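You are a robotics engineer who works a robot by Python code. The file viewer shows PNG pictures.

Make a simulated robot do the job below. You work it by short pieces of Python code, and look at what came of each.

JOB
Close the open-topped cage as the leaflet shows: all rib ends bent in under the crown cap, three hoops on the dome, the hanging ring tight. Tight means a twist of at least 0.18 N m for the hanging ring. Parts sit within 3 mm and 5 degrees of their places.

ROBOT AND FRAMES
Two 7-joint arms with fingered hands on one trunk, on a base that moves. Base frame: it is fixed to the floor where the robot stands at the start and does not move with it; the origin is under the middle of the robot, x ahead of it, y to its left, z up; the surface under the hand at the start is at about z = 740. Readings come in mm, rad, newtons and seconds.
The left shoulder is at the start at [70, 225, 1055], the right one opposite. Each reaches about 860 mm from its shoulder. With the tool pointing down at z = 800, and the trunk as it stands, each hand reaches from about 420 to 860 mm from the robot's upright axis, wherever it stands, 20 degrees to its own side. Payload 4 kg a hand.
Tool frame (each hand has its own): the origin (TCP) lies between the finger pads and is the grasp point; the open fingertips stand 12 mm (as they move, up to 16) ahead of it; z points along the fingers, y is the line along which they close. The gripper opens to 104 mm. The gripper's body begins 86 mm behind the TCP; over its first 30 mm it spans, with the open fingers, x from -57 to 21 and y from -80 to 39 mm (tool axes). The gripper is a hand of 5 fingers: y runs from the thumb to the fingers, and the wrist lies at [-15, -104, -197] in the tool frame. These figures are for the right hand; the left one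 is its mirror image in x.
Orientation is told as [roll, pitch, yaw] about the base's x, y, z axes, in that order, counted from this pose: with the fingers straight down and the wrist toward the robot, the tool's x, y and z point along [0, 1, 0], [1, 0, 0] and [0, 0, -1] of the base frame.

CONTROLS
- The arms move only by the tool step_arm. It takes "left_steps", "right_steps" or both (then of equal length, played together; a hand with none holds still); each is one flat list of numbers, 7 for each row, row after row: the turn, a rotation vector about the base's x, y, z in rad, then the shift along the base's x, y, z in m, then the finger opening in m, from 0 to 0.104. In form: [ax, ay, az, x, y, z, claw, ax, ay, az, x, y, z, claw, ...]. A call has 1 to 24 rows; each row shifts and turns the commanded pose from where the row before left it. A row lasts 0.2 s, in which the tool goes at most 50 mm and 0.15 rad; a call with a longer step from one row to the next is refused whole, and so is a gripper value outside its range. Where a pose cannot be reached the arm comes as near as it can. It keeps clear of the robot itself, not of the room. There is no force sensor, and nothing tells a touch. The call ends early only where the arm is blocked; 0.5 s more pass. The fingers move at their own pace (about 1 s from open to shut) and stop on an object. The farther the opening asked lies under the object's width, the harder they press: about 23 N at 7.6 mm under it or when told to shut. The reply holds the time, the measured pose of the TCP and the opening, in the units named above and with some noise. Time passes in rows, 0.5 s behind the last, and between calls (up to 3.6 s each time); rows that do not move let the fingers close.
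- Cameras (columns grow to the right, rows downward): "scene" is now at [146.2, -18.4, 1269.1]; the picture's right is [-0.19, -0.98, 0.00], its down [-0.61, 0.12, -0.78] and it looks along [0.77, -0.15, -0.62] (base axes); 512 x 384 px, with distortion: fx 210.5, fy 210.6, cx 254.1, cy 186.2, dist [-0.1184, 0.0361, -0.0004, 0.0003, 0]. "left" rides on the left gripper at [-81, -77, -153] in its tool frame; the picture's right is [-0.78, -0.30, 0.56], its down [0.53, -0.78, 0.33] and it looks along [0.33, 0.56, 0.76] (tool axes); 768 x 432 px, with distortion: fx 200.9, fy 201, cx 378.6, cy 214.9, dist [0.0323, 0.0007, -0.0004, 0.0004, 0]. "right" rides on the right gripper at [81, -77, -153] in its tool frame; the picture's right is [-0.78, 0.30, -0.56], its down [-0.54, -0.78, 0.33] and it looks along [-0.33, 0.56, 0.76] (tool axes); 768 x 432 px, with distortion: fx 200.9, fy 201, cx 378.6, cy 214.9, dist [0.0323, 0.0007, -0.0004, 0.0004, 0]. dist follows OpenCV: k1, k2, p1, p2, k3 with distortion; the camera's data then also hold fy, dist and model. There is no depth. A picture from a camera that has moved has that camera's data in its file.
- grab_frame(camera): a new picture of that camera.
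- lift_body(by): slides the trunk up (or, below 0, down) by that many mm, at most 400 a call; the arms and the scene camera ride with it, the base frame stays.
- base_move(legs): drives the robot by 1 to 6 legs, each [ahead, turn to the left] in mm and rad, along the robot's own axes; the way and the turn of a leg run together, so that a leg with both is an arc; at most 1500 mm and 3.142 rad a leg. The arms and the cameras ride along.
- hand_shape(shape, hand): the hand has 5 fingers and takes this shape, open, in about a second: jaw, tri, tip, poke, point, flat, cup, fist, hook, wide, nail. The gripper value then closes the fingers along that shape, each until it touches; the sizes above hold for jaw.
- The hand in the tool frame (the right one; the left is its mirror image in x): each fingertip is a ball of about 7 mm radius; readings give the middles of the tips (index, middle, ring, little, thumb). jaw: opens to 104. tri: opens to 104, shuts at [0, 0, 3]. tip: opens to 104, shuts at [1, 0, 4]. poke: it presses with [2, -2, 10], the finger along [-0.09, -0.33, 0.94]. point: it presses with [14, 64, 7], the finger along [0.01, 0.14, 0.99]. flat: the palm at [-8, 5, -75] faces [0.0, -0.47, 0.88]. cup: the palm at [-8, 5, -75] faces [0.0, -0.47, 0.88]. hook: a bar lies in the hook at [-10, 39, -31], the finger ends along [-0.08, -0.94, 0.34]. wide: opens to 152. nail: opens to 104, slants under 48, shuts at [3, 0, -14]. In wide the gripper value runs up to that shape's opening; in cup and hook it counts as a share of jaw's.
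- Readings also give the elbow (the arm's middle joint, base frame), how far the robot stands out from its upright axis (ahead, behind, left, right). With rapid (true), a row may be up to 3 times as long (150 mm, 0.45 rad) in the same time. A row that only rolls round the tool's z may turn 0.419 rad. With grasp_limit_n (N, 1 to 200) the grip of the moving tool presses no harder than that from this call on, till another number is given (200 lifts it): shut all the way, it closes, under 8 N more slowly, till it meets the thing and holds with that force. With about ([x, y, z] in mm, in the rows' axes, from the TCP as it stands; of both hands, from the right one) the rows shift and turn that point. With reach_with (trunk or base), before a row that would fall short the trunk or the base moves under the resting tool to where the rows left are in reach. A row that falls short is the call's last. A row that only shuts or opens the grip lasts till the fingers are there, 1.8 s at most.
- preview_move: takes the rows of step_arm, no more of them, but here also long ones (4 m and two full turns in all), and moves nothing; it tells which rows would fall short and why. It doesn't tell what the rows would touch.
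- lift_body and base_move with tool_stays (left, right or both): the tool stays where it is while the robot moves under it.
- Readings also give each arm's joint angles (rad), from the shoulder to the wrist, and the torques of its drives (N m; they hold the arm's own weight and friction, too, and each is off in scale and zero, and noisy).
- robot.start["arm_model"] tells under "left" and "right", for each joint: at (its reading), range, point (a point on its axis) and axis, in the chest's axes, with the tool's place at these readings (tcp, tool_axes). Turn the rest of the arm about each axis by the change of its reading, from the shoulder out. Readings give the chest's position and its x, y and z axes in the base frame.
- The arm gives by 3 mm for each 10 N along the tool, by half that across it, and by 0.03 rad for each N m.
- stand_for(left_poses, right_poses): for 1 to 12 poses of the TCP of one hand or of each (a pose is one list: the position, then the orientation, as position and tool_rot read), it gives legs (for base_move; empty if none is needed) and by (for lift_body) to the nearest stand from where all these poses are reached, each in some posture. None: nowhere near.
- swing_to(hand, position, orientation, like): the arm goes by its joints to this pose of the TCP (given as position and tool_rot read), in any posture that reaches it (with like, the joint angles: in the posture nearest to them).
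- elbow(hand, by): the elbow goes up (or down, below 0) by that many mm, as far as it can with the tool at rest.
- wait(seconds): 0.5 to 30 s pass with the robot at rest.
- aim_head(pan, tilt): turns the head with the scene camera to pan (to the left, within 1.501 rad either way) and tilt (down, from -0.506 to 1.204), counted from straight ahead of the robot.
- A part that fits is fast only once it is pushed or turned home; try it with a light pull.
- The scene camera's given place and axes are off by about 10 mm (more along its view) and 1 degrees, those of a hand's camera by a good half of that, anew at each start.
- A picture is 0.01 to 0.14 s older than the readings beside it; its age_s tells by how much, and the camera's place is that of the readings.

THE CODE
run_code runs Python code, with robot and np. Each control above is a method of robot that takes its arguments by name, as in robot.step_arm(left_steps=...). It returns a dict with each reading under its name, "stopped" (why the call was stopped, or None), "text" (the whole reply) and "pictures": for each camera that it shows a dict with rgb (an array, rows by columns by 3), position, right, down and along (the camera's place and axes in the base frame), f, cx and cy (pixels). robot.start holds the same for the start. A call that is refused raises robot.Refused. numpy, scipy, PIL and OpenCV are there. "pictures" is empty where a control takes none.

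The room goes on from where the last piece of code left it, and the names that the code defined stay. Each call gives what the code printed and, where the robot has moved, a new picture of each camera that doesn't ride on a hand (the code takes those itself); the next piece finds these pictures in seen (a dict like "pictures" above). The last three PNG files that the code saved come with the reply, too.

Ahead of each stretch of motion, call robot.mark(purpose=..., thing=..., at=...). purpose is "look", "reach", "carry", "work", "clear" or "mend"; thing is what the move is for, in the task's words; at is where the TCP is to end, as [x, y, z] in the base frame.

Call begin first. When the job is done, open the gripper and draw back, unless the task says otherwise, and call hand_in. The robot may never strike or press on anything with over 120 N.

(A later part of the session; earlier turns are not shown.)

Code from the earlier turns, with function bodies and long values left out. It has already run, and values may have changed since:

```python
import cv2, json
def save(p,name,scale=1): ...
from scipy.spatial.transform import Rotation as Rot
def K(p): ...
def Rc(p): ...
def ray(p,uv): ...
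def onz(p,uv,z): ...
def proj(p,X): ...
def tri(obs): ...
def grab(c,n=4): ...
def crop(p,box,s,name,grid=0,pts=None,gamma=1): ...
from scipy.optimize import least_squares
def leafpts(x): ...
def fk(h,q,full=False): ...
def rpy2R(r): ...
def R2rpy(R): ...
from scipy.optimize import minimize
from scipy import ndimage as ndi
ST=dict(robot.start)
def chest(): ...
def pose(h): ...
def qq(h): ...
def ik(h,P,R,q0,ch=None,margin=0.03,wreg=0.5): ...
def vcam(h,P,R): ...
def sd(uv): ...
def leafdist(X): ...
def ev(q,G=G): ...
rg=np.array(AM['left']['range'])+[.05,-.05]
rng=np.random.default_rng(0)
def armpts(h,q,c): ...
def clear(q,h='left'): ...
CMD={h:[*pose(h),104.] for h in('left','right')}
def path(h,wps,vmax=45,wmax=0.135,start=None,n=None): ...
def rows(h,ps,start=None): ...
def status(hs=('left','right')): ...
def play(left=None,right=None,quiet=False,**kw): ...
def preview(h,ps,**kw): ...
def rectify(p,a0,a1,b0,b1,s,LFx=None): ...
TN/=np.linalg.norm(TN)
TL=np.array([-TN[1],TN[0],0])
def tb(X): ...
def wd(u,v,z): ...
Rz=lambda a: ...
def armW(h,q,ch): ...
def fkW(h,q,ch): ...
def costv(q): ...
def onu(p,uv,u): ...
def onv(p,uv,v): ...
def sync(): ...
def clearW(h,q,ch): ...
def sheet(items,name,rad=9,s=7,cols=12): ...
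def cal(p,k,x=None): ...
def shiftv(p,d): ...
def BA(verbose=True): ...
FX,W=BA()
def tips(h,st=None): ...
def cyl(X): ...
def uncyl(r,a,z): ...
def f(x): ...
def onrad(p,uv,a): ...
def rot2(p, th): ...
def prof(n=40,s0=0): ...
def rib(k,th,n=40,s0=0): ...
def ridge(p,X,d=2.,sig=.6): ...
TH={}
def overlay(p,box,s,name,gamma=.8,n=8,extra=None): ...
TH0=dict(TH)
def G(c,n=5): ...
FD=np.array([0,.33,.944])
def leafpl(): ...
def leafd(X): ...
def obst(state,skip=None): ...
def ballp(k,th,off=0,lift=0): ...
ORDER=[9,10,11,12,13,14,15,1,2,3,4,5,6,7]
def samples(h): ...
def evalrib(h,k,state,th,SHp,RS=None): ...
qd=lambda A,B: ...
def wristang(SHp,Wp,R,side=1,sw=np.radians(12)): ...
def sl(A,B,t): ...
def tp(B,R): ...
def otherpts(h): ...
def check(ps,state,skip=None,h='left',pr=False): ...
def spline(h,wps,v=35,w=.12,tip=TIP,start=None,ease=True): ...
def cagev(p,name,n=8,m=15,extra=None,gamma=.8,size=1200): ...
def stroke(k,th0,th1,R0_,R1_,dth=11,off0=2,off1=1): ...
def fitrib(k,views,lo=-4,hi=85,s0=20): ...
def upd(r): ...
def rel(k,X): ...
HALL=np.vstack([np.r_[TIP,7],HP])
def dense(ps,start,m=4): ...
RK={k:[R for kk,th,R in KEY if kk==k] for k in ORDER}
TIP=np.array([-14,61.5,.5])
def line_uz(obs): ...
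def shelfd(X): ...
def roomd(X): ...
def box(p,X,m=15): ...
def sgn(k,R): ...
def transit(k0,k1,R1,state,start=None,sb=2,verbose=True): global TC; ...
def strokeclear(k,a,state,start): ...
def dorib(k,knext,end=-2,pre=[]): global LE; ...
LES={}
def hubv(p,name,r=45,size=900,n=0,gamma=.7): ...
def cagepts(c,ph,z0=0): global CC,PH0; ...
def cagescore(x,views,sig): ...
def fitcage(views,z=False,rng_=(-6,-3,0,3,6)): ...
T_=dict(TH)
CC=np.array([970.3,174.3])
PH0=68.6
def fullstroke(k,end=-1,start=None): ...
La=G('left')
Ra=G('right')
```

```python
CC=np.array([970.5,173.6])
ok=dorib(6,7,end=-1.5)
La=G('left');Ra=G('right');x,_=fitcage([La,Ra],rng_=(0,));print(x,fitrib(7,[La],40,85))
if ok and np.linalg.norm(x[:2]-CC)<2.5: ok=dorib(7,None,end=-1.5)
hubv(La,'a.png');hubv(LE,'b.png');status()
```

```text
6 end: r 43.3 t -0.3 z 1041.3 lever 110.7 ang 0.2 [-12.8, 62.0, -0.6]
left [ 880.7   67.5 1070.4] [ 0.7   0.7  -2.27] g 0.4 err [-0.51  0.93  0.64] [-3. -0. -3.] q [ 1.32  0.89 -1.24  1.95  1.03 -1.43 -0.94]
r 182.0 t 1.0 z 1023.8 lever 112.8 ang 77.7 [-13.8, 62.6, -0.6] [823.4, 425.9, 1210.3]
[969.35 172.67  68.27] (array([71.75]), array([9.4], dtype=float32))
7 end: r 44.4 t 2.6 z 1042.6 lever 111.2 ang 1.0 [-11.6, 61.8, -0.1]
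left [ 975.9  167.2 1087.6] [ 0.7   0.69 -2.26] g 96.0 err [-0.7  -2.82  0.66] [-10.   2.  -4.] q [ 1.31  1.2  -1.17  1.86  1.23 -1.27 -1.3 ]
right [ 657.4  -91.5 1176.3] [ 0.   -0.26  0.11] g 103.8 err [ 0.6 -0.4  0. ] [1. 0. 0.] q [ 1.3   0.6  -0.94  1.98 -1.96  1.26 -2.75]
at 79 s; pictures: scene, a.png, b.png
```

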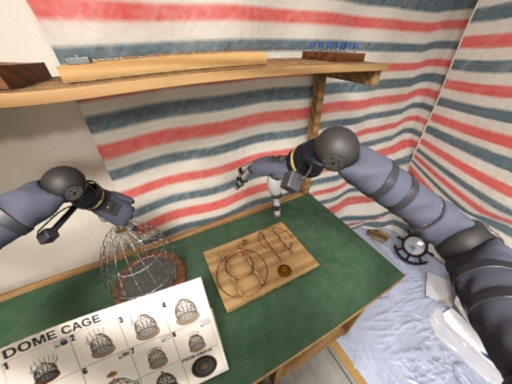

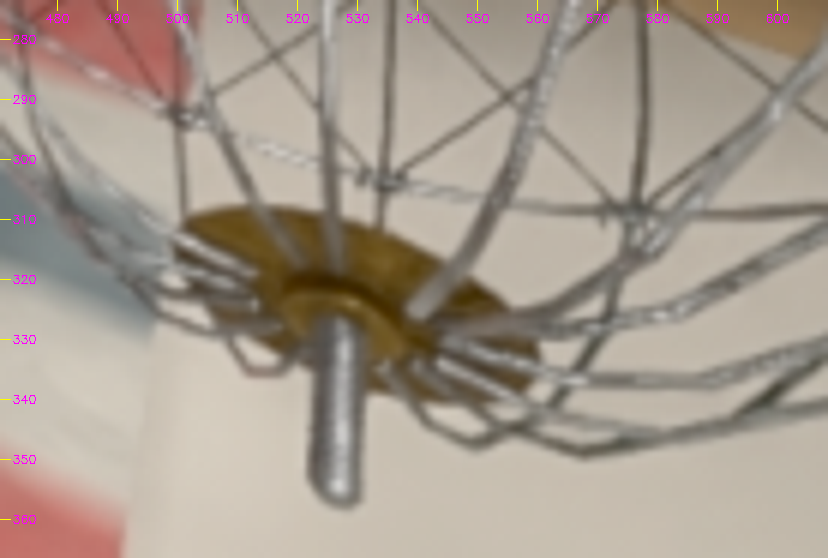

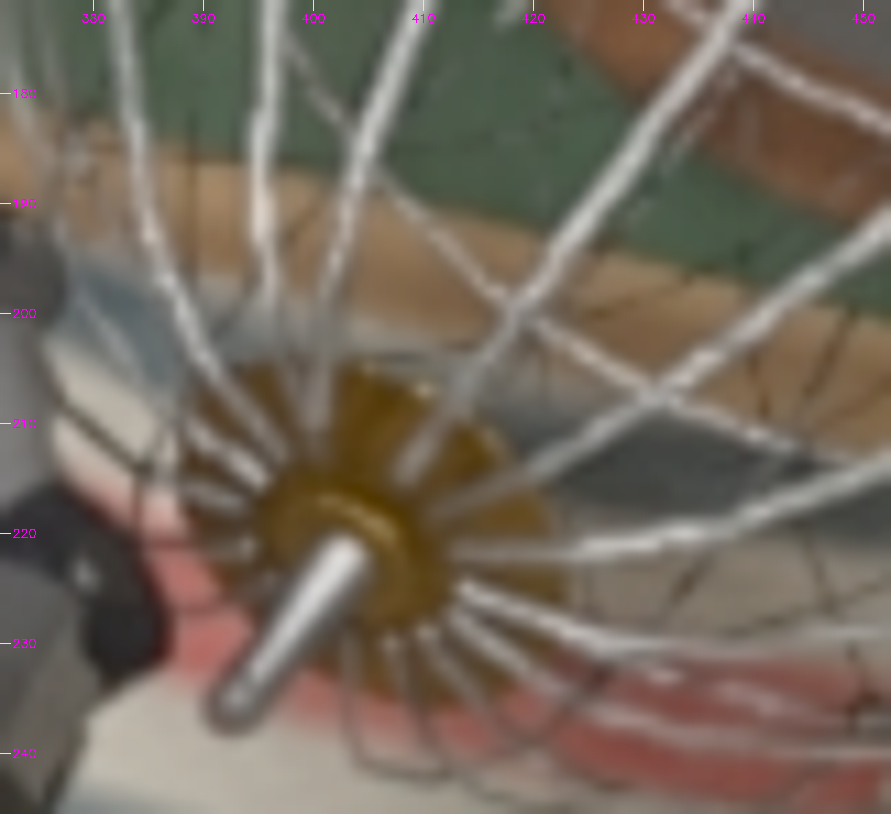

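```python
LE=G('left',8);LES[7]=LE
def rib2(k,th,lat,n=50,s0=0):
    X=rib(k,th,n,s0);a=np.radians(PH0+22.5*k);t=np.array([-np.sin(a),np.cos(a),0]);root=uncyl(100,PH0+22.5*k,946.3)
    ch_=X[-1]-root;w=(X-root)@ch_/(ch_@ch_);return X+np.outer(w*lat,t)
def align(p,x0=None):
    # 6-dof correction of one picture to the cage model (far and near wires)
    def f(x):
        q=shiftv(p,np.r_[x[:3],x[3:]*3])
        for k_ in p:
            if k_.startswith('_r'):q[k_]=p[k_]
        return cagescore(np.r_[CC,PH0],[q],sig)+2e-3*np.sum(x[:3]**2)+4e-3*np.sum(x[3:]**2)
    x=np.zeros(6)
    for sig in(1.2,.4):
        cagescore(np.r_[CC,PH0],[p],sig)
        x=minimize(f,x,method='Powell',options=dict(xtol=.02,ftol=1e-4)).x
    return shiftv(p,np.r_[x[:3],x[3:]*3]),x
A1,x=align(LE);print(x);A2,x=align(La);print(x)
ths=np.arange(-3,8,.5);lats=np.arange(-6,6.1,.5)
for k in range(16):
    vs=[A1,A2] if k!=7 else [A1]
    sc=np.array([[sum(ridge(p,rib2(k,t,l,50,30),d=2.5).mean() for p in vs) for l in lats] for t in ths])
    i,j=np.unravel_index(sc.argmax(),sc.shape);print(k,ths[i],lats[j],round(sc.max()*100,1),'lat at th=0.5:',lats[sc[7].argmax()])
crop(A1,(360,130,500,270),8,'a.png',10,pts=proj(A1,np.vstack([rib(k,.5,8,30) for k in range(16)])),gamma=.7)
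```

```text
[-1.15  0.31 -0.89 -0.72 -0.83 -0.36]
[-0.98  0.72  1.29 -0.1  -0.62  0.32]
0 0.5 -1.0 15.9 lat at th=0.5: -1.0
1 1.0 0.5 17.8 lat at th=0.5: 0.0
2 1.0 0.5 17.9 lat at th=0.5: -0.5
3 4.5 0.0 18.9 lat at th=0.5: 1.0
4 7.5 0.0 22.4 lat at th=0.5: 6.0
5 0.5 0.0 22.0 lat at th=0.5: 0.0
6 0.0 1.0 21.4 lat at th=0.5: 0.0
7 -3.0 -6.0 4.9 lat at th=0.5: -4.0
8 1.0 4.5 9.1 lat at th=0.5: -3.5
9 -3.0 4.5 13.0 lat at th=0.5: -5.0
10 0.0 -4.5 11.9 lat at th=0.5: -4.5
11 0.5 2.0 16.1 lat at th=0.5: 2.0
12 -2.5 -4.5 9.1 lat at th=0.5: -2.5
13 -2.5 5.0 10.0 lat at th=0.5: 0.5
14 -2.0 4.5 16.8 lat at th=0.5: -0.5
15 0.5 -3.0 15.4 lat at th=0.5: -3.0
at 79 s; pictures: a.png
```

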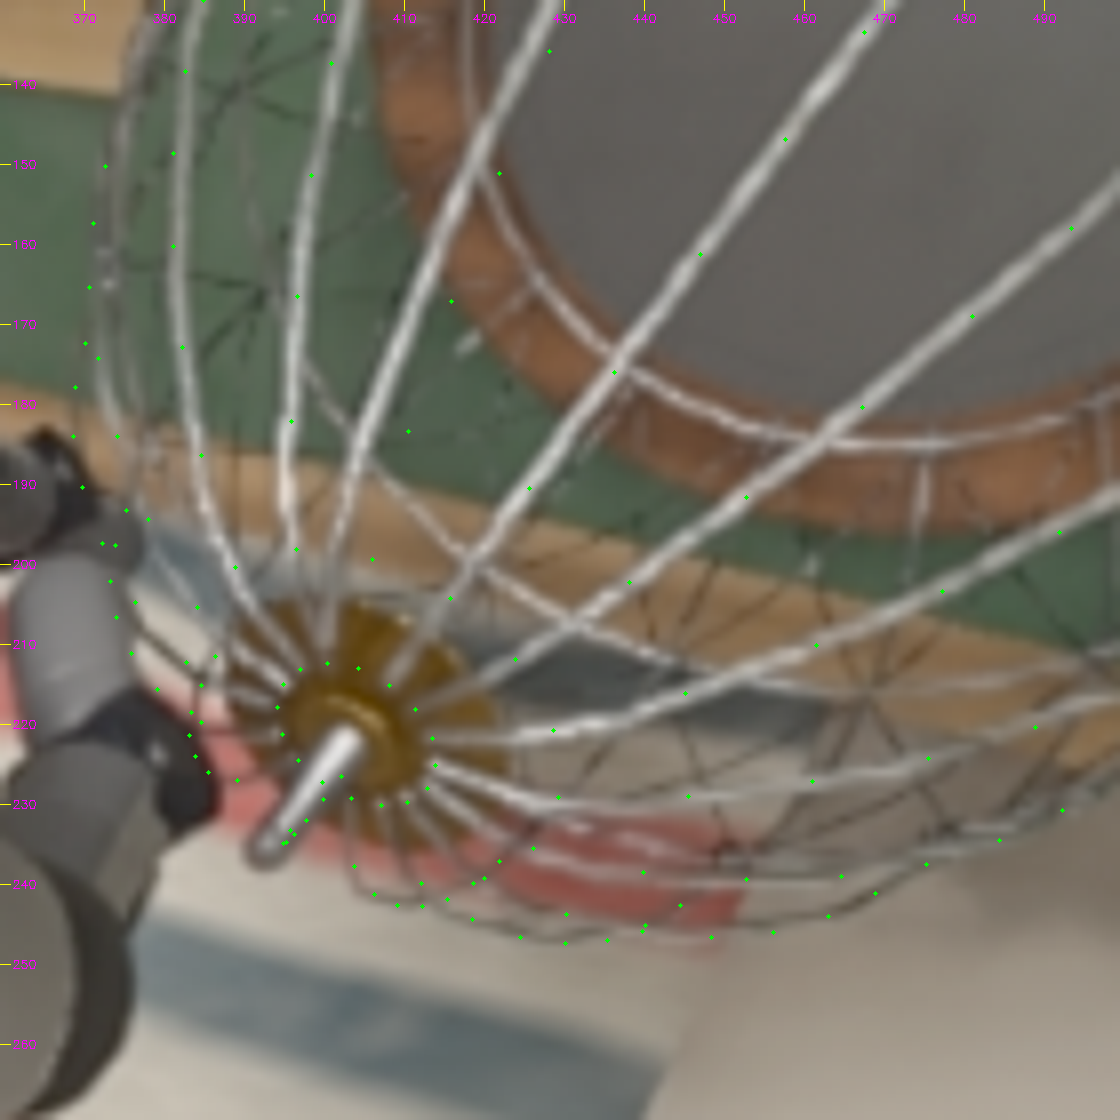

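```python
A5,x=align(LES[5]);A6,x=align(LES[6])
ths=np.arange(-2,16,.5)
for k in(1,2,3,4,5,6):
    print(k,[(float(ths[np.argmax([ridge(p,rib(k,t,60,40),d=2.5).mean() for t in ths])])) for p in(A1,A2,A5,A6)])
for t,l in((0.5,6),(5,3),(9,0),(11,0)):print(t,l,[proj(p,rib2(4,t,l)[-1]).round(1).tolist() for p in(A1,A2)])
Ra=G('right',8);hubv(Ra,'a.png',r=70);Sa=G('scene',8);hubv(Sa,'b.png',r=70)
```

```text
1 [0.5, 1.0, 1.5, 1.0]
2 [0.0, 0.5, 2.0, 0.0]
3 [13.0, 4.5, 5.5, 4.0]
4 [7.5, 7.5, 8.0, 7.0]
5 [0.5, 0.5, 1.5, 6.5]
6 [0.5, 0.5, 0.5, 0.0]
0.5 6 [[[399.0, 211.3]], [[524.6, 316.0]]]
5 3 [[[398.7, 209.7]], [[533.1, 321.3]]]
9 0 [[[399.1, 207.5]], [[542.5, 326.0]]]
11 0 [[[398.0, 205.6]], [[545.2, 327.0]]]
at 79 s; pictures: a.png, b.png
```

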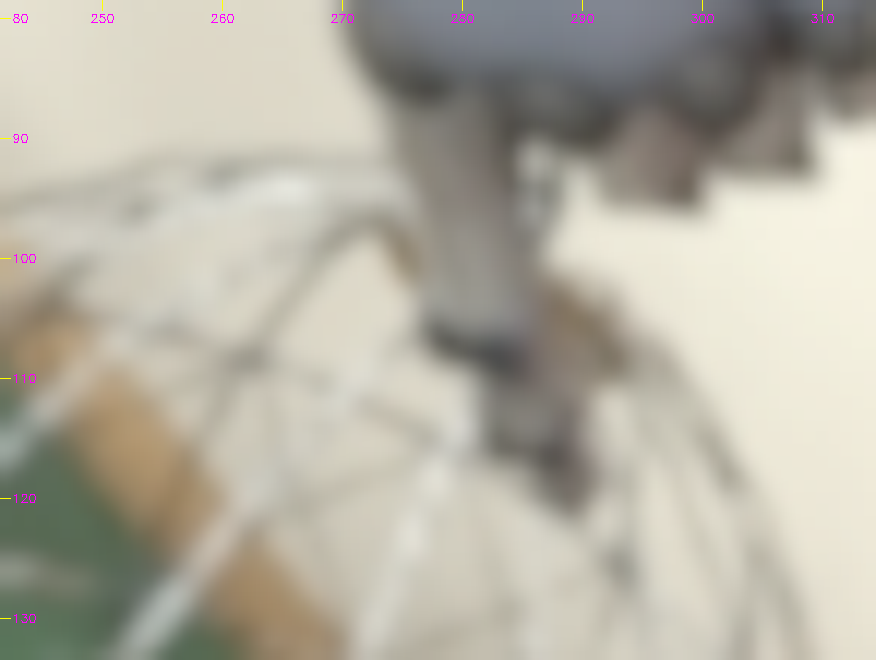

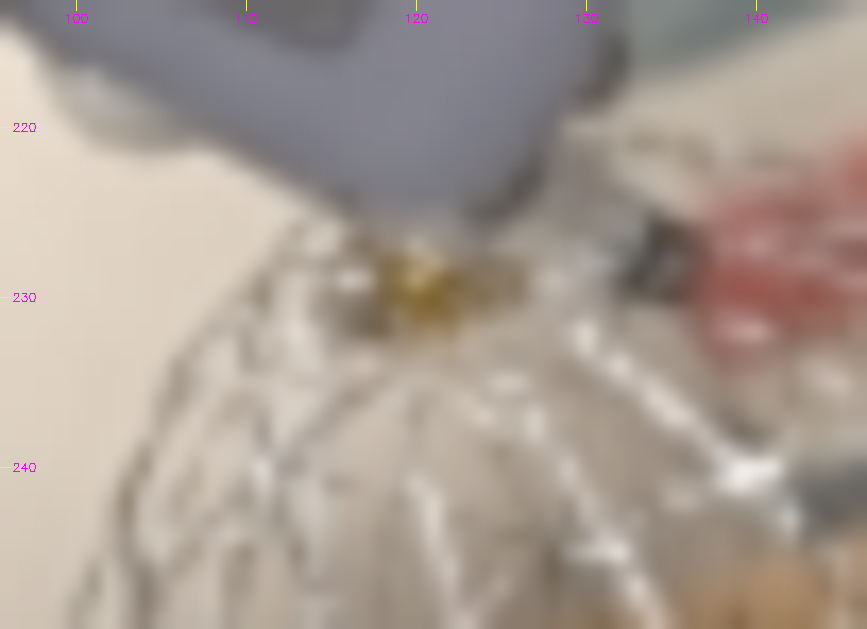

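```python
CC=np.array([970.4,173.2]);PH0=68.4;TH[4]=7.5;TH[3]=4.5
R_=CMD['left'][1]
a=[tp(ballp(7,9,0),R_),tp(ballp(5.7,15,0),R_),tp(ballp(4.3,15,0),R_),tp(ballp(4,12,0),R_),tp(ballp(4,4,0),R_),tp(ballp(4,-1.5,0),R_),tp(ballp(4,-1.5,0),R_)]
b=[tp(ballp(4,8,0),R_),tp(ballp(3,10,0),R_),tp(ballp(3,3,0),R_),tp(ballp(3,-1.5,0),R_),tp(ballp(3,-1.5,0),R_)]
print(strokeclear(4,a,TH,CMD['left']),strokeclear(3,b,{**TH,4:0},a[-1]),preview('left',a+b))
robot.mark(purpose='mend',thing='front rib end that stayed high',at=list(a[-1][0]))
play(left=a);print(rel(4,tips('left')[0]),ST['left_fingertips'][0]);TH[4]=.5
Lb=G('left');hubv(Lb,'a.png',r=60)
```

```text
(np.float64(25.462437973662574), np.int64(8), np.float64(1.3840484570388618), np.float64(75.27028647414679)) (np.float64(32.30109201371302), np.int64(3), np.float64(2.017259873121075), np.float64(81.22232843698924)) every row is in reach
left fingertips at the last pose, as now bent (base frame): [[942.0, 200.0, 1041.0], [935.0, 225.0, 1130.0], [938.0, 214.0, 1142.0], [938.0, 205.0, 1150.0], [933.0, 223.0, 1074.0]]
left [ 966.4  213.  1086.9] [ 0.69  0.69 -2.27] g 0.0 err [-0.98  0.09 -0.04] [-1.  6. -7.] q [ 1.3   1.34 -1.18  1.96  1.29 -1.24 -1.33]
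r 42.5 t 1.0 z 1039.0 lever 109.1 ang -0.8 [-14.8, 63.2, 0.4]
at 81 s; pictures: scene, a.png
```

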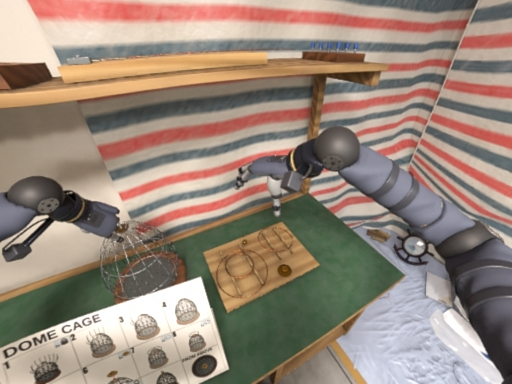

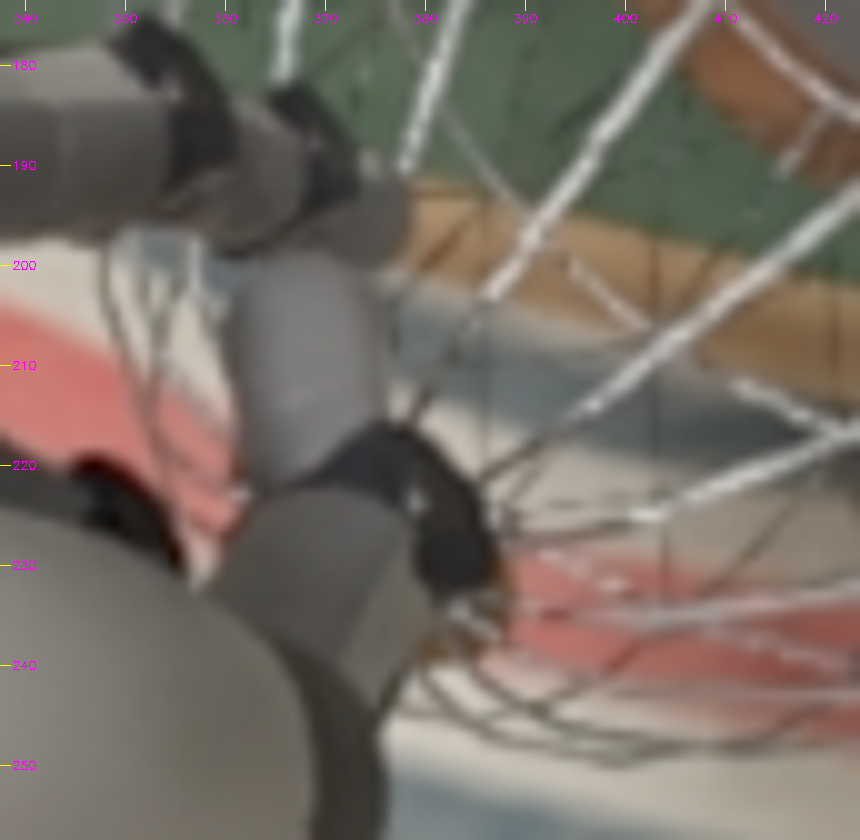

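```python
H2=-.324+.30;ch2=(chest()[0],Rz(H2))
mk=np.zeros((432,768),np.uint8)
cv2.fillPoly(mk,[np.array([[0,298],[110,262],[175,268],[262,200],[310,172],[355,174],[380,190],[388,225],[372,265],[310,290],[285,335],[240,378],[232,432],[0,432]])],1)
free=1-mk;free[0]=0;free[-1]=0;free[:,0]=0;free[:,-1]=0
SD=ndi.distance_transform_edt(free)-ndi.distance_transform_edt(1-free)
GH=np.vstack([uncyl(35,np.arange(0,360,60),1035),uncyl(30,np.arange(0,360,60),1120),uncyl(100,np.arange(0,360,45),960)])
def obs_terms(q):
    P,R=fkW('left',q,ch2);p=vcam('left',P,R);X=P+HALL[:,:3]@R.T;Xa,ra=armW('left',q,ch2)
    X=np.vstack([X,Xa[-4:]]);r=np.r_[HALL[:,3],ra[-4:]];c=cyl(X)
    return p,sd(proj(p,GH)),(GH-p['position'])@p['along'],c[:,0]-r,roomd(X)-r,P,R
qa=qq('left')
def costo(q):
    p,m,dep,rad,rm,P,R=obs_terms(q);v=p['position']-uncyl(0,0,1062);d=np.linalg.norm(v);el=np.degrees(np.arcsin(v[2]/d));az=np.degrees(np.arctan2(v@TL,v@TN))
    return 3*np.log(d)+((el-9)/10)**2+((az-105)/30)**2+2e-3*np.sum(np.minimum(m[:12]-15,0)**2)+2e-4*np.sum(np.maximum(np.minimum(m[12:],0),-60)**2)+1e-2*np.sum(np.minimum(dep-50,0)**2)+3e-3*np.sum(np.minimum(rad-150,0)**2)+3e-3*np.sum(np.minimum(rm-45,0)**2)+.1*np.sum((q-qa)**2)+5*min(q[3]-.75,0)**2+5*max(abs(q[5])-1.7,0)**2
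res=[]
for i in range(16):
    q0_=np.clip(qa+rng.normal(size=7)*.5*(i>0),rg[:,0],rg[:,1])
    s=minimize(costo,q0_,bounds=rg,method='SLSQP',options=dict(maxiter=200));res.append((s.fun,s.x))
res.sort(key=lambda a:a[0])
for fv,q in res[:6]:
    p,m,dep,rad,rm,P_,R_=obs_terms(q);print(round(fv,2),q,tb(P_),np.degrees(R2rpy(R_)).round(),'cam',tb(p['position']),m[:12].min().round(),m[12:].min().round(),rad.min().round(),rm.min().round(),proj(p,uncyl(0,0,1062)).round())
```

```text
16.94 [ 1.1   0.29 -1.01  0.7   2.11 -0.58 -0.63] [ 478.47 1051.84  986.63] [-38. -25. -20.] cam [ 336.95 1084.39 1106.88] 14.0 -0.0 149.0 44.0 [[592. 146.]]
16.95 [ 1.11  0.29 -1.05  0.7   2.16 -0.57 -0.64] [ 478.14 1051.8   986.04] [-38. -25. -19.] cam [ 336.61 1084.27 1106.3 ] 13.0 -1.0 149.0 44.0 [[593. 145.]]
17.01 [ 1.2   0.33 -1.39  0.7   2.67 -0.48 -0.85] [ 477.66 1050.12  982.63] [-40. -26. -18.] cam [ 335.01 1084.29 1101.08] 13.0 -1.0 148.0 45.0 [[593. 145.]]
17.31 [ 1.05  0.28 -0.71  1.23  1.83 -1.66 -2.95] [ 309.93  924.12 1090.33] [  70.   27. -177.] cam [ 321.96 1111.81 1103.58] 14.0 -1.0 148.0 57.0 [[496. 328.]]
17.41 [ 1.76  0.47 -2.18  1.33 -0.03  1.07 -1.23] [ 288.55  928.47 1083.53] [  96.   60. -177.] cam [ 350.75 1105.49 1102.  ] 99.0 -3.0 147.0 44.0 [[564. 243.]]
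17.54 [ 1.37  0.38 -1.38  1.06  1.04 -0.75 -1.95] [ 503.33 1128.27 1063.13] [  71.   55. -104.] cam [ 328.94 1181.99 1110.55] 15.0 -2.0 149.0 111.0 [[139. 182.]]
at 81 s; pictures: none, as the robot has not moved
```

```python
QO=res[0][1];PO,RO=fkW('left',QO,ch2)
robot.mark(purpose='mend',thing='left rib end that stayed high',at=list(b[-1][0]))
play(left=b);print(rel(3,tips('left')[0]),ST['left_fingertips'][0]);TH[3]=.5
R_=CMD['left'][1]
for t in (0,.15,.3):
  for B in (uncyl(70,140,1085),uncyl(90,110,1090),uncyl(70,170,1080),uncyl(100,200,1080)):
    P2,R2,_=tp(B,sl(R_,RO,t));p=vcam('left',P2,R2);print(t,cyl(B),sd(proj(p,uncyl(25,np.arange(0,360,45),1042))).min().round(),cyl(p['position']),proj(p,uncyl(0,0,1042)))
```

```text
left [ 974.   227.  1086.7] [ 0.69  0.7  -2.27] g 0.0 err [-1.87  0.95 -0.24] [ 0.  4. -2.] q [ 1.28  1.38 -1.17  1.94  1.31 -1.22 -1.37]
r 42.0 t 2.4 z 1039.7 lever 110.0 ang -0.8 [-13.3, 63.1, 0.0]
0 [  70.  140. 1085.] -21.0 [ 226.96  125.19 1230.65] [[376.92 213.22]]
0 [  90.  110. 1090.] -32.0 [ 249.61  115.62 1235.65] [[353.72 198.97]]
0 [  70.  170. 1080.] -5.0 [ 211.29  133.74 1225.65] [[397.3  224.65]]
0 [ 100. -160. 1080.] 30.0 [ 201.45  148.16 1225.65] [[433.27 241.82]]
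0.15 [  70.  140. 1085.] -20.0 [ 241.3   124.91 1213.05] [[375.18 211.82]]
0.15 [  90.  110. 1090.] -22.0 [ 263.94  115.89 1218.05] [[359.57 189.85]]
0.15 [  70.  170. 1080.] -11.0 [ 225.32  132.91 1208.05] [[389.14 230.21]]
0.15 [ 100. -160. 1080.] 21.0 [ 214.3   146.37 1208.05] [[415.45 259.78]]
0.3 [  70.  140. 1085.] -19.0 [ 253.71  126.54 1195.35] [[374.09 209.88]]
0.3 [  90.  110. 1090.] -15.0 [ 275.13  117.77 1200.35] [[368.28 183.37]]
0.3 [  70.  170. 1080.] -16.0 [ 238.58  134.21 1190.35] [[379.56 232.36]]
0.3 [ 100. -160. 1080.] 6.0 [ 228.4   146.92 1190.35] [[392.21 269.57]]
at 83 s; pictures: scene
```

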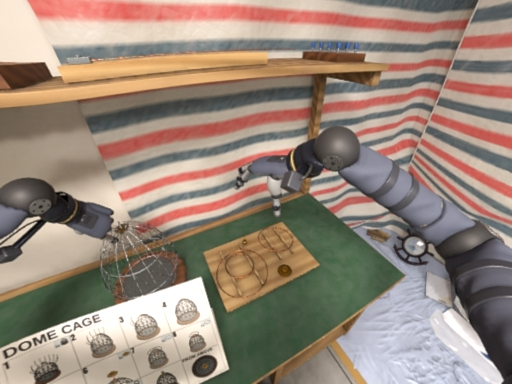

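```python
Sb=G('scene',10)
crop(W['L0'],(430,0,700,170),5,'a.png',20,gamma=.85)
crop(W['L4'],(430,20,580,175),8,'b.png',10,gamma=.7)
crop(W['R4'],(220,245,390,400),7,'c.png',10)
```

```text
at 83 s; pictures: a.png, b.png, c.png
```

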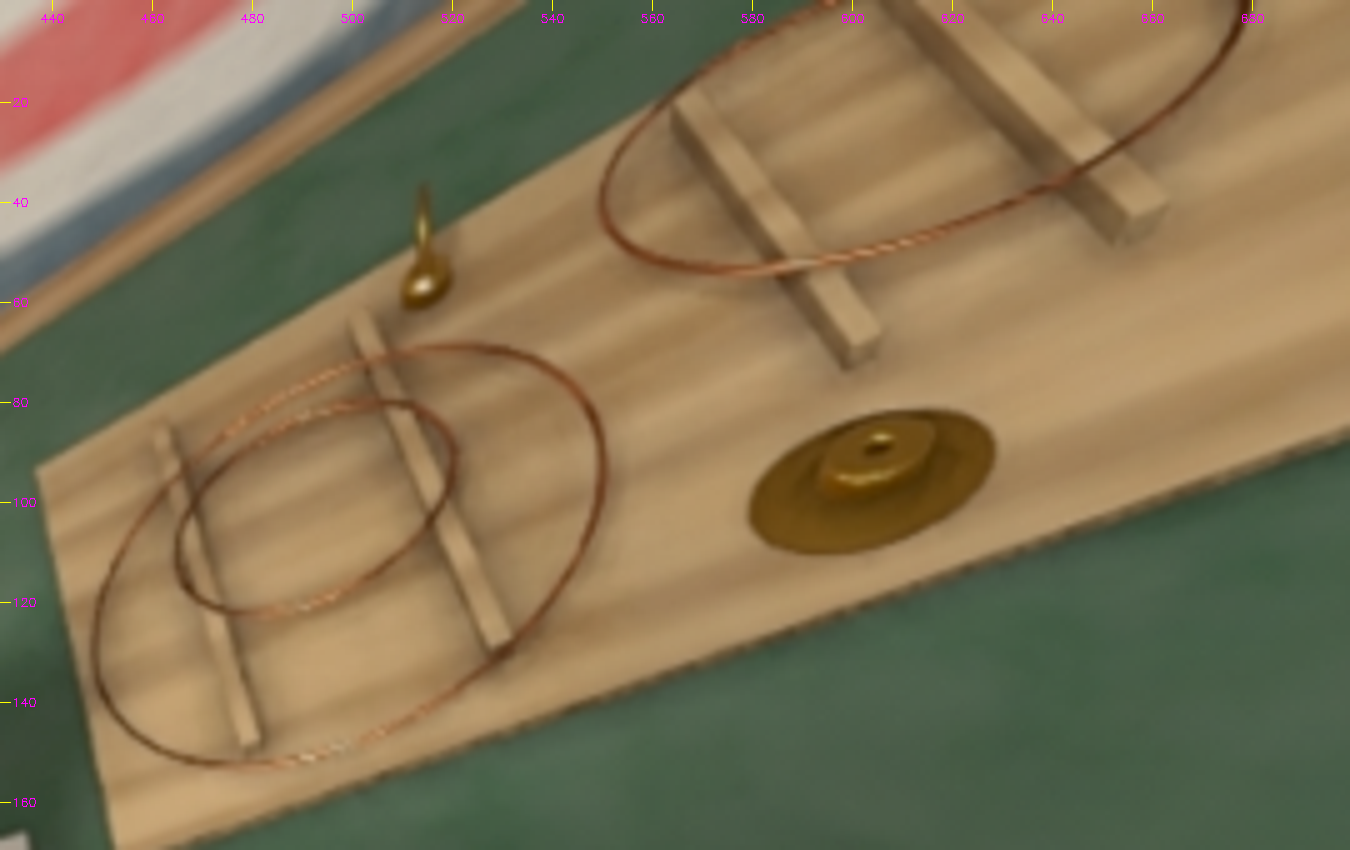

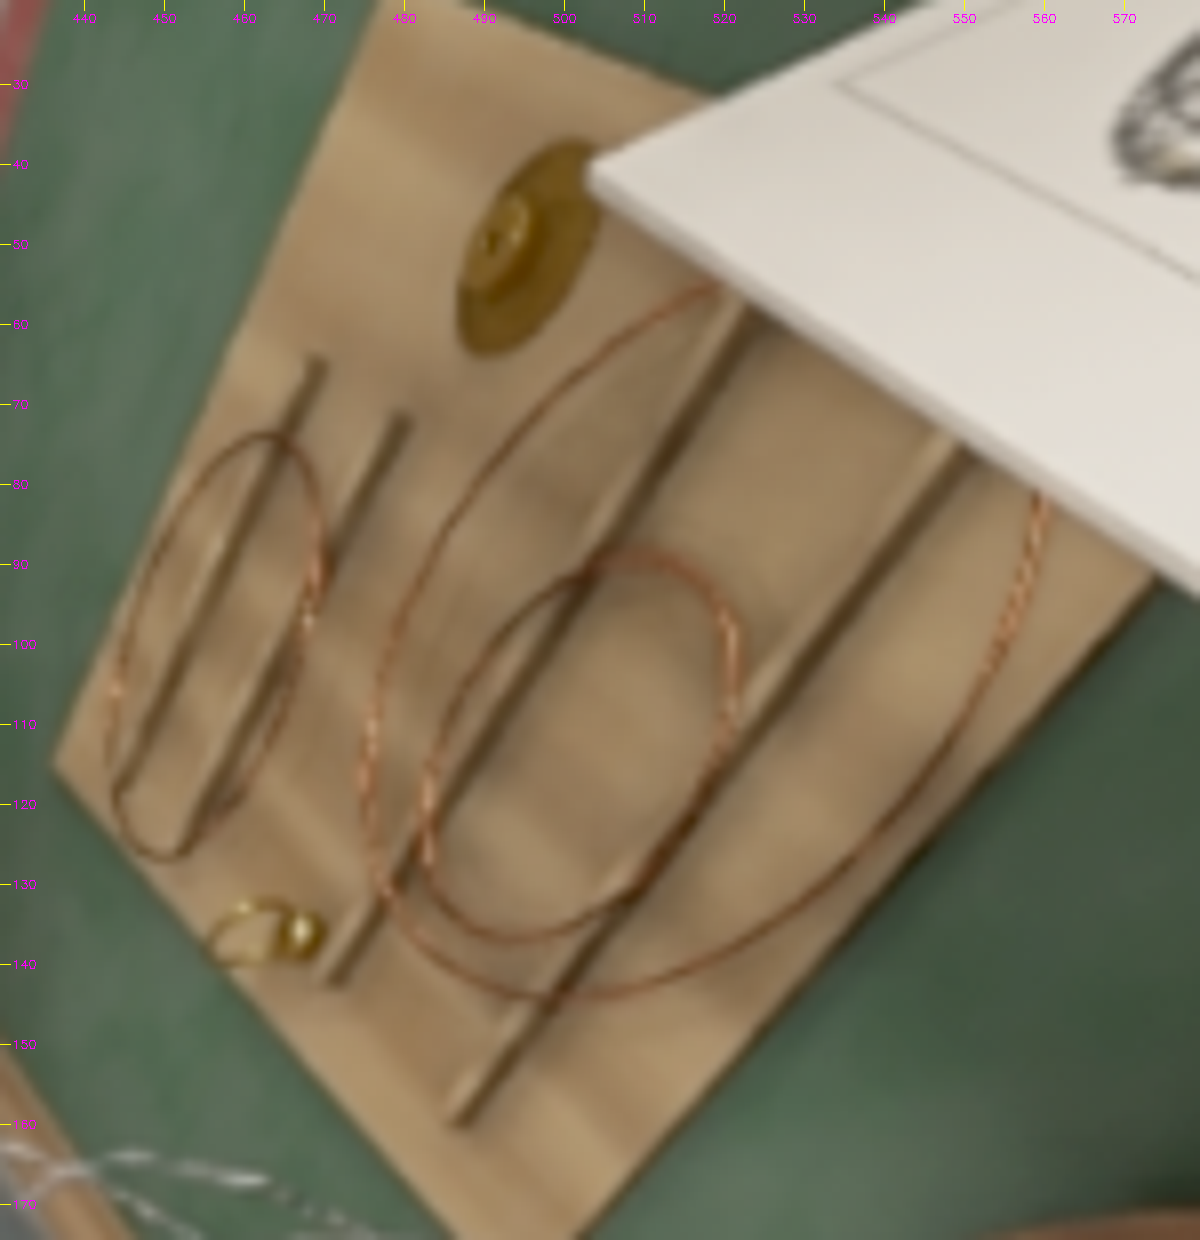

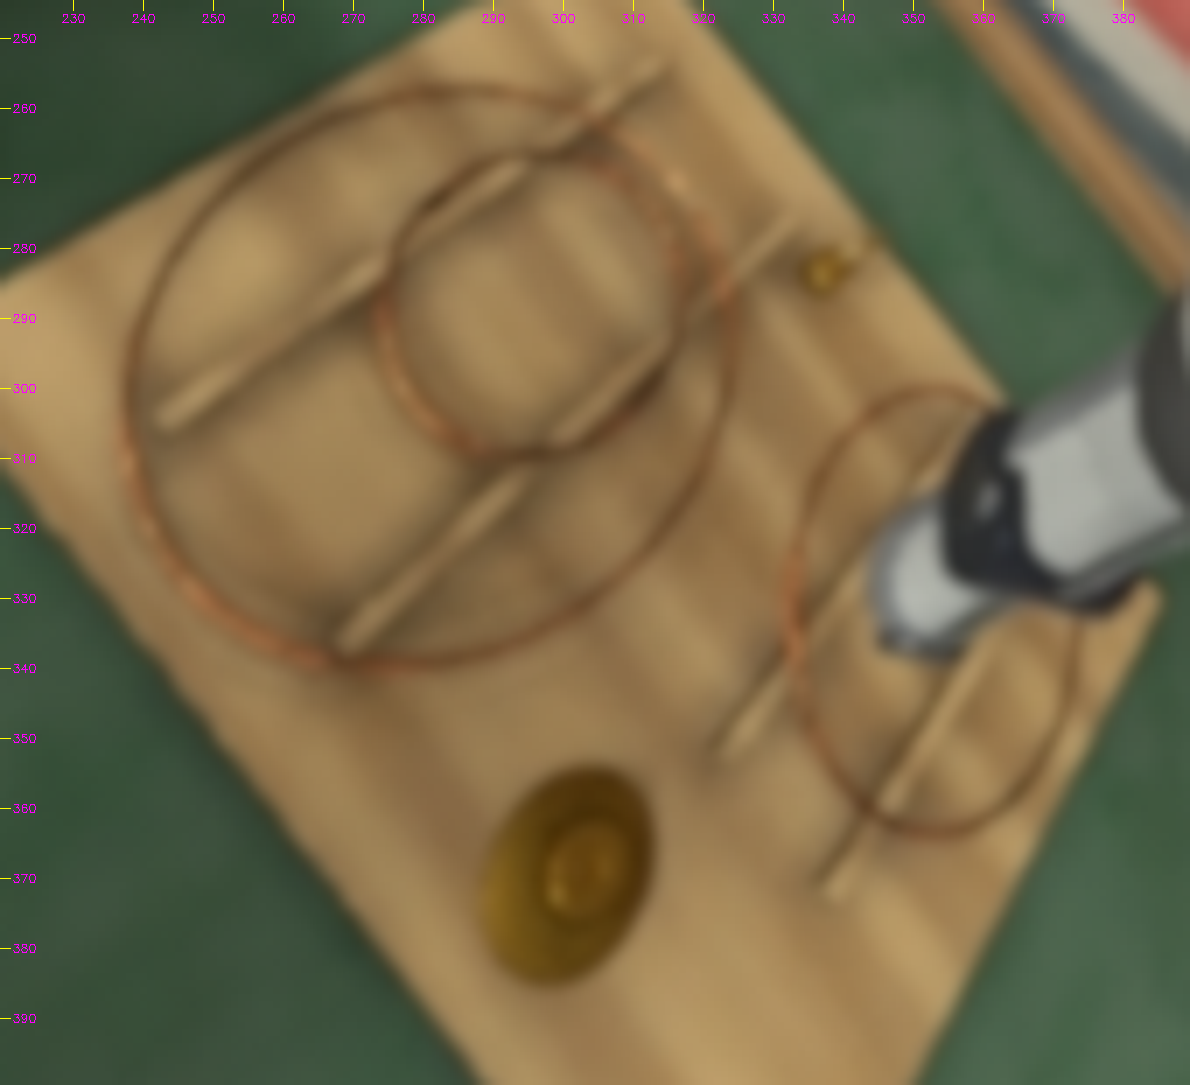

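```python
def circ(x,n=120,a=None):
    c=np.array(x[:3]);R=Rot.from_rotvec([x[4]/100,x[5]/100,0]).as_matrix();a=np.linspace(0,2*np.pi,n,endpoint=False) if a is None else np.radians(np.atleast_1d(a))
    return c+x[3]*np.c_[np.cos(a),np.sin(a),0*a]@R.T
def redmap(p,sig):
    key='_c%g'%sig
    if key not in p:
        a=p['rgb'].astype(np.float32)+8;m=np.log(a[...,0]/a[...,1]);m=m-ndi.grey_opening(m,size=(9,9))
        p[key]=ndi.gaussian_filter(np.minimum(m,.25),sig)
    return p[key]
def fithoop(x0,views,sigs=(3,1.5,.7),fixr=None,a=None):
    x=np.array(x0,float)
    for sig in sigs:
        def f(x):
            y=x.copy()
            if fixr:y[3]=fixr
            X=circ(y,a=a);s=0
            for p in views:
                uv=proj(p,X);s+=ndi.map_coordinates(redmap(p,sig),[uv[:,1],uv[:,0]],order=1,mode='constant').mean()
            return -s
        for it in range(2):
            s=minimize(f,x,method='Nelder-Mead',options=dict(initial_simplex=np.vstack([x,x+np.eye(6)*sig*1.5]),xatol=.02,fatol=1e-6,maxiter=3000));x=s.x
    if fixr:x[3]=fixr
    return x,s.fun
def c0fit(p,uvs,z):
    X=np.array([onz(p,uv,z) for uv in uvs]);s=least_squares(lambda x:np.hypot(*(X[:,:2]-x[:2]).T)-x[2],[*X[:,:2].mean(0),60]);return [s.x[0],s.x[1],z,s.x[2],0,0]
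vs=[W[v] for v in('L0','L3','L4','R0','R3','R4','S0','S2','S4')]
HO={}
HO['L']=fithoop(c0fit(W['L0'],[(448,130),(480,152),(530,130),(550,92),(525,68.5),(475,87)],755),vs)[0]
HO['S']=fithoop(c0fit(W['L0'],[(465,108),(485,122),(515,104),(521,90),(505,79.5),(480,87)],757),vs)[0]
HO['M']=fithoop(c0fit(W['L0'],[(549.5,40),(575,53.5),(620,44),(660,23),(678,2),(575,10)],757),vs)[0]
for k in HO:print(k,HO[k],tb(HO[k][:3]),circ(HO[k])[:,2].min(),circ(HO[k])[:,2].max())
CAPH,e=tri([(W['L0'],(605.2,89)),(W['L4'],(491.3,49.3)),(W['R0'],(279.8,218.8)),(W['R4'],(304,368.2))]);print('cap hole',CAPH,tb(CAPH),e)
print('rim',c0fit(W['L0'],[(579.3,102),(595,110.3),(615,104.5),(628.7,90),(617,81.3),(595,86.5)],746.5))
print('knob',c0fit(W['L0'],[(594,93),(600,96),(610,93.5),(616.5,85.5),(610,83),(600,86)],CAPH[2]))
RB,e=tri([(W['L0'],(514.8,56.3)),(W['L4'],(467.2,136.2)),(W['R0'],(320,159.8)),(W['R4'],(337,283.3))]);print('ring nut',RB,tb(RB),e)
print('ring top',tri([(W['L0'],(514,36.7)),(W['L4'],(455.5,138.5))]))
X=np.vstack([circ(HO[k],36) for k in HO])
crop(W['L0'],(430,0,700,170),5,'a.png',20,gamma=.85,pts=proj(W['L0'],X))
crop(W['R0'],(180,100,380,260),6,'b.png',10,pts=proj(W['R0'],X))
crop(W['L3'],(430,100,550,230),8,'c.png',10,gamma=.7,pts=proj(W['L3'],X))
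```

```text
L [745.73 -95.4  759.71  97.24 -11.33  -2.76] [312.81 566.5  759.71] 748.3964571825718 771.0247291085275
S [ 773.95 -109.81  759.77   54.47   -0.37   -2.12] [344.15 561.8  759.77] 758.5999073792003 760.9449996126333
M [ 757.25 -311.79  760.31   75.75   16.13    2.22] [392.55 365.   760.31] 748.0311816986937 772.5823035600847
cap hole [ 632.53 -216.96  764.86] [244.15 415.24 764.86] [0.9, 0.6, 1.5, 1.2]
rim [np.float64(635.0116632657541), np.float64(-220.4404877513541), 746.5, np.float64(27.60694295001615), 0, 0]
knob [np.float64(632.4194000004701), np.float64(-217.2411299192089), np.float64(764.8562552071207), np.float64(12.007217024411144), 0, 0]
ring nut [ 846.26 -209.    754.5 ] [444.25 490.76 754.5 ] [0.8, 0.1, 0.9, 1.6]
ring top (array([ 856.56, -214.97,  791.68]), [0.3, 0.3])
at 83 s; pictures: a.png, b.png, c.png
```

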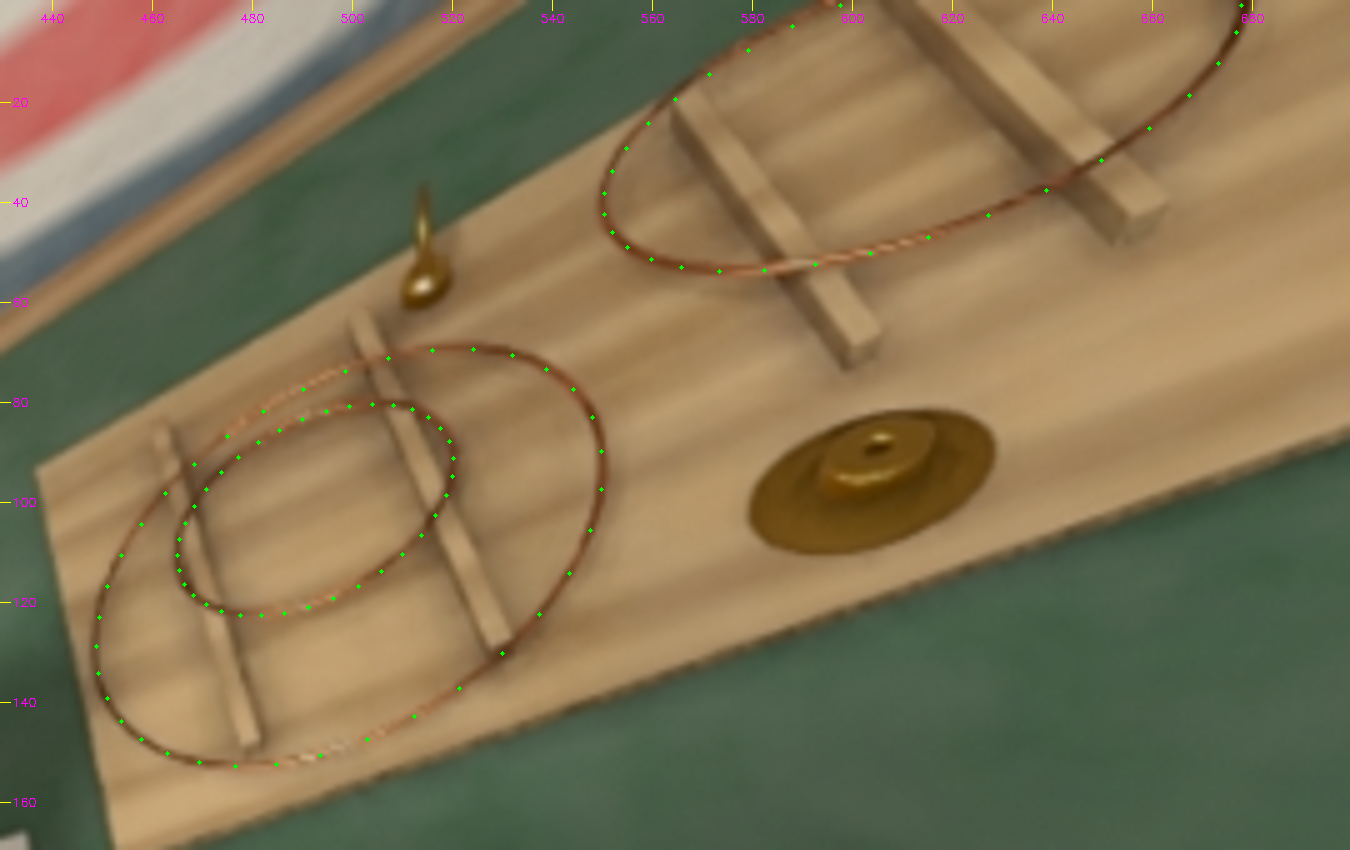

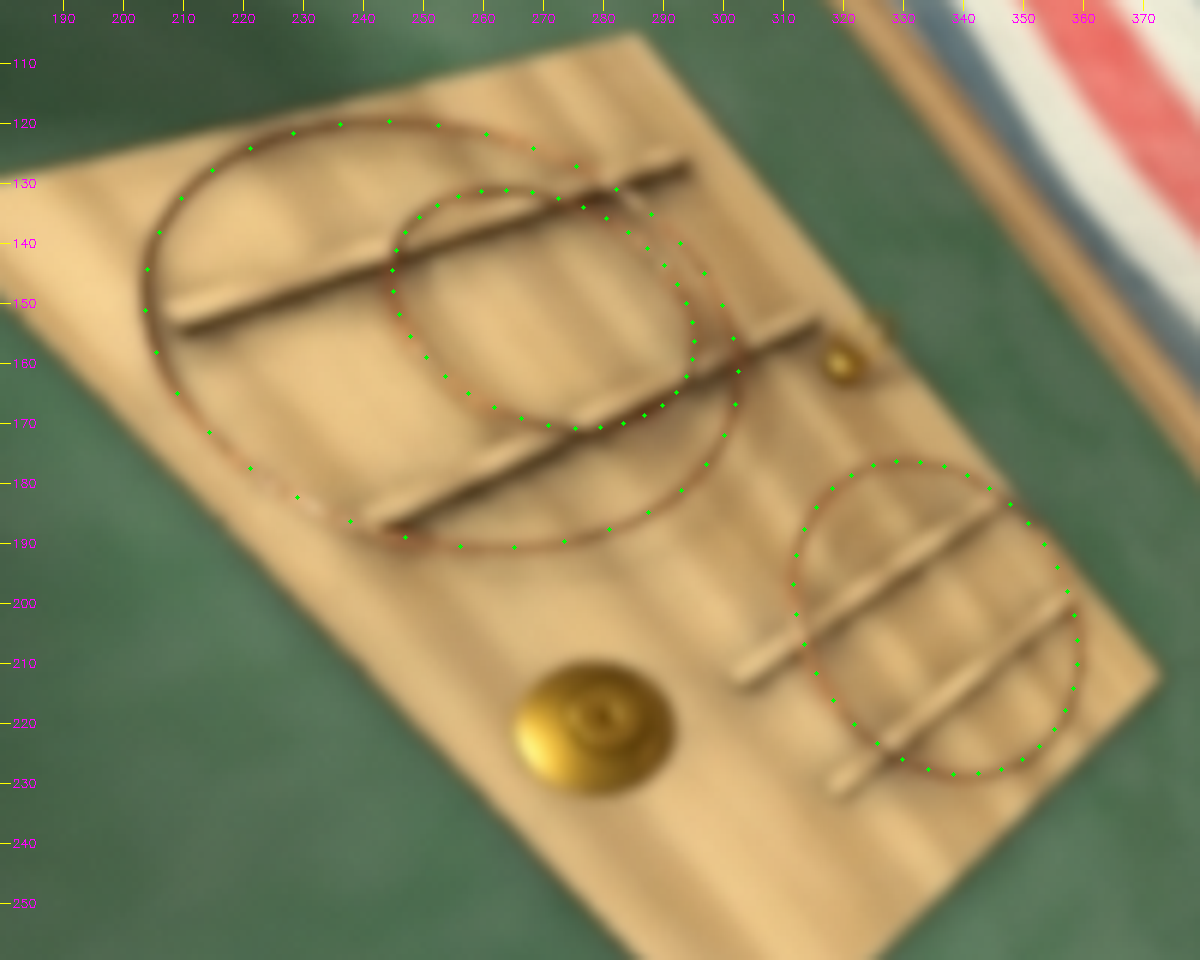

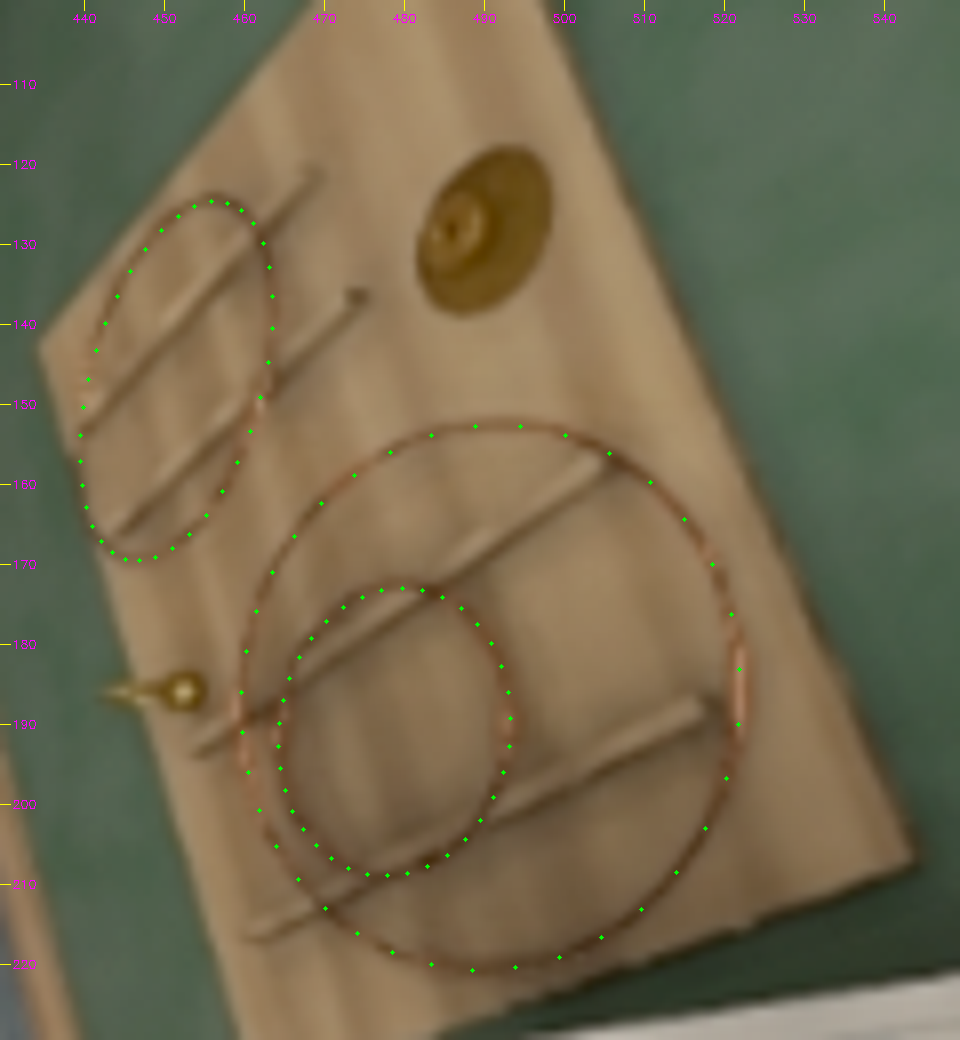

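```python
CAPH=np.array([632.5,-217.1,764.9])
sL=CMD['left'];R_=sL[1];BO=PO+RO@TIP;print(cyl(BO),np.degrees(Rot.from_matrix(RO@R_.T).magnitude()))
pl=spline('left',[(ballp(3,14,0,3),R_),(uncyl(125,105,1085),sl(R_,RO,.3)),(uncyl(175,70,1050),sl(R_,RO,.7)),(BO,RO)],tip=TIP,v=35,w=.14)
check(pl,TH,pr=True);print(preview('left',pl))
RC=rpy2R([0,0,-.6]);Z=np.zeros(3)
pr=spline('right',[(CAPH+[-5,10,150],RC,55),(CAPH+[0,0,45],RC,45)],tip=Z,v=35)
q=qq('right')
for P_,R2,g in pr:
    q,e=ik('right',P_,R2,q);X,r=armW('right',q,chest());print(P_,q,round(e,1),(roomd(X)-r).min().round())
print(preview('right',pr))
```

```text
[ 172.39   40.   1020.33] 144.14419660410886
[[ 27.1   0.   79.8 114.4 309.1   0.   -1.2]
 [ 42.8   0.   74.4 113.  333.    0.   -1.2]
 [ 55.8   0.   71.4 113.4 356.9   0.   -1.1]
 [ 67.2   0.   71.4 115.6 379.2   0.   -1.1]
 [ 77.1   0.   74.6 119.8 400.4   0.   -1. ]
 [ 84.8   0.   81.4 125.9 420.    0.   -0.9]
 [ 90.2   0.   91.8 134.  436.2   0.   -0.9]
 [ 92.7   0.  104.9 142.7 448.6   0.   -0.8]
 [ 94.6   0.  120.2 152.3 462.6   0.   -0.8]
 [ 96.9   0.  130.6 162.7 477.4   0.   -0.8]
 [100.    0.  124.3 174.1 492.1   0.   -0.7]
 [103.    0.  115.6 183.2 505.8   0.   -0.7]
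 [104.1   0.  108.3 172.6 517.8   0.   -0.6]
 [104.7   0.  102.7 161.2 527.    0.   -0.6]
 [103.6   0.   98.7 145.3 533.2   0.   -0.6]
 [101.8   0.   97.4 127.4 526.7   0.   -0.5]
 [ 96.5   0.  100.  107.8 513.9   0.1  -0.4]
 [ 89.   10.   83.9  99.  499.   13.   -0.3]
 [ 80.5  10.   74.   94.8 487.9  21.7  -0.2]
 [ 77.4  10.   70.3  93.6 483.   25.3  -0.2]]
min rib 27.1 (part 0,row 0) room 70 arm 94 other 309 ikerr 25.3 q6 1.24 n=20
every row is in reach
left fingertips at the last pose, as now bent (base frame): [[1103.0, 285.0, 1021.0], [1050.0, 362.0, 1019.0], [1054.0, 375.0, 1012.0], [1060.0, 386.0, 1009.0], [1072.0, 311.0, 1028.0]]
[ 650.32 -111.   1148.27] [ 1.25  0.64 -0.96  1.99 -2.02  1.25 -2.7 ] 0.0 176.0
[ 644.68 -129.39 1119.71] [ 1.2   0.67 -0.98  1.99 -2.09  1.24 -2.65] 0.0 198.0
[ 639.88 -146.19 1090.64] [ 1.15  0.7  -1.01  1.99 -2.16  1.23 -2.6 ] 0.0 219.0
[ 635.9  -161.3  1061.11] [ 1.1   0.71 -1.03  1.97 -2.23  1.23 -2.55] 0.0 237.0
[ 632.7  -174.61 1031.16] [ 1.06  0.71 -1.05  1.94 -2.3   1.23 -2.49] 0.0 234.0
[ 630.29 -186.05 1000.82] [ 1.02  0.7  -1.08  1.91 -2.38  1.23 -2.43] 0.0 216.0
[ 628.63 -195.5   970.14] [ 0.98  0.68 -1.1   1.86 -2.45  1.23 -2.37] 0.0 199.0
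[ 627.71 -202.87  939.15] [ 0.94  0.65 -1.12  1.81 -2.52  1.24 -2.3 ] 0.0 181.0
[ 627.53 -208.12  907.87] [ 0.9   0.62 -1.14  1.75 -2.58  1.23 -2.25] 0.0 149.0
[ 628.29 -212.38  875.84] [ 0.86  0.61 -1.16  1.68 -2.62  1.15 -2.25] 0.0 117.0
[ 629.99 -215.61  843.09] [ 0.83  0.59 -1.18  1.61 -2.66  1.07 -2.25] 0.0 84.0
[ 631.67 -216.88  819.89] [ 0.8   0.57 -1.19  1.55 -2.69  1.02 -2.25] 0.0 61.0
[ 632.5 -217.1  809.9] [ 0.79  0.56 -1.2   1.52 -2.7   1.   -2.25] 0.0 51.0
every row is in reach
right fingertips at the last pose, as now bent (base frame): [[684.0, -244.0, 807.0], [676.0, -259.0, 806.0], [666.0, -273.0, 810.0], [656.0, -284.0, 829.0], [584.0, -183.0, 808.0]]
at 83 s; pictures: scene
```

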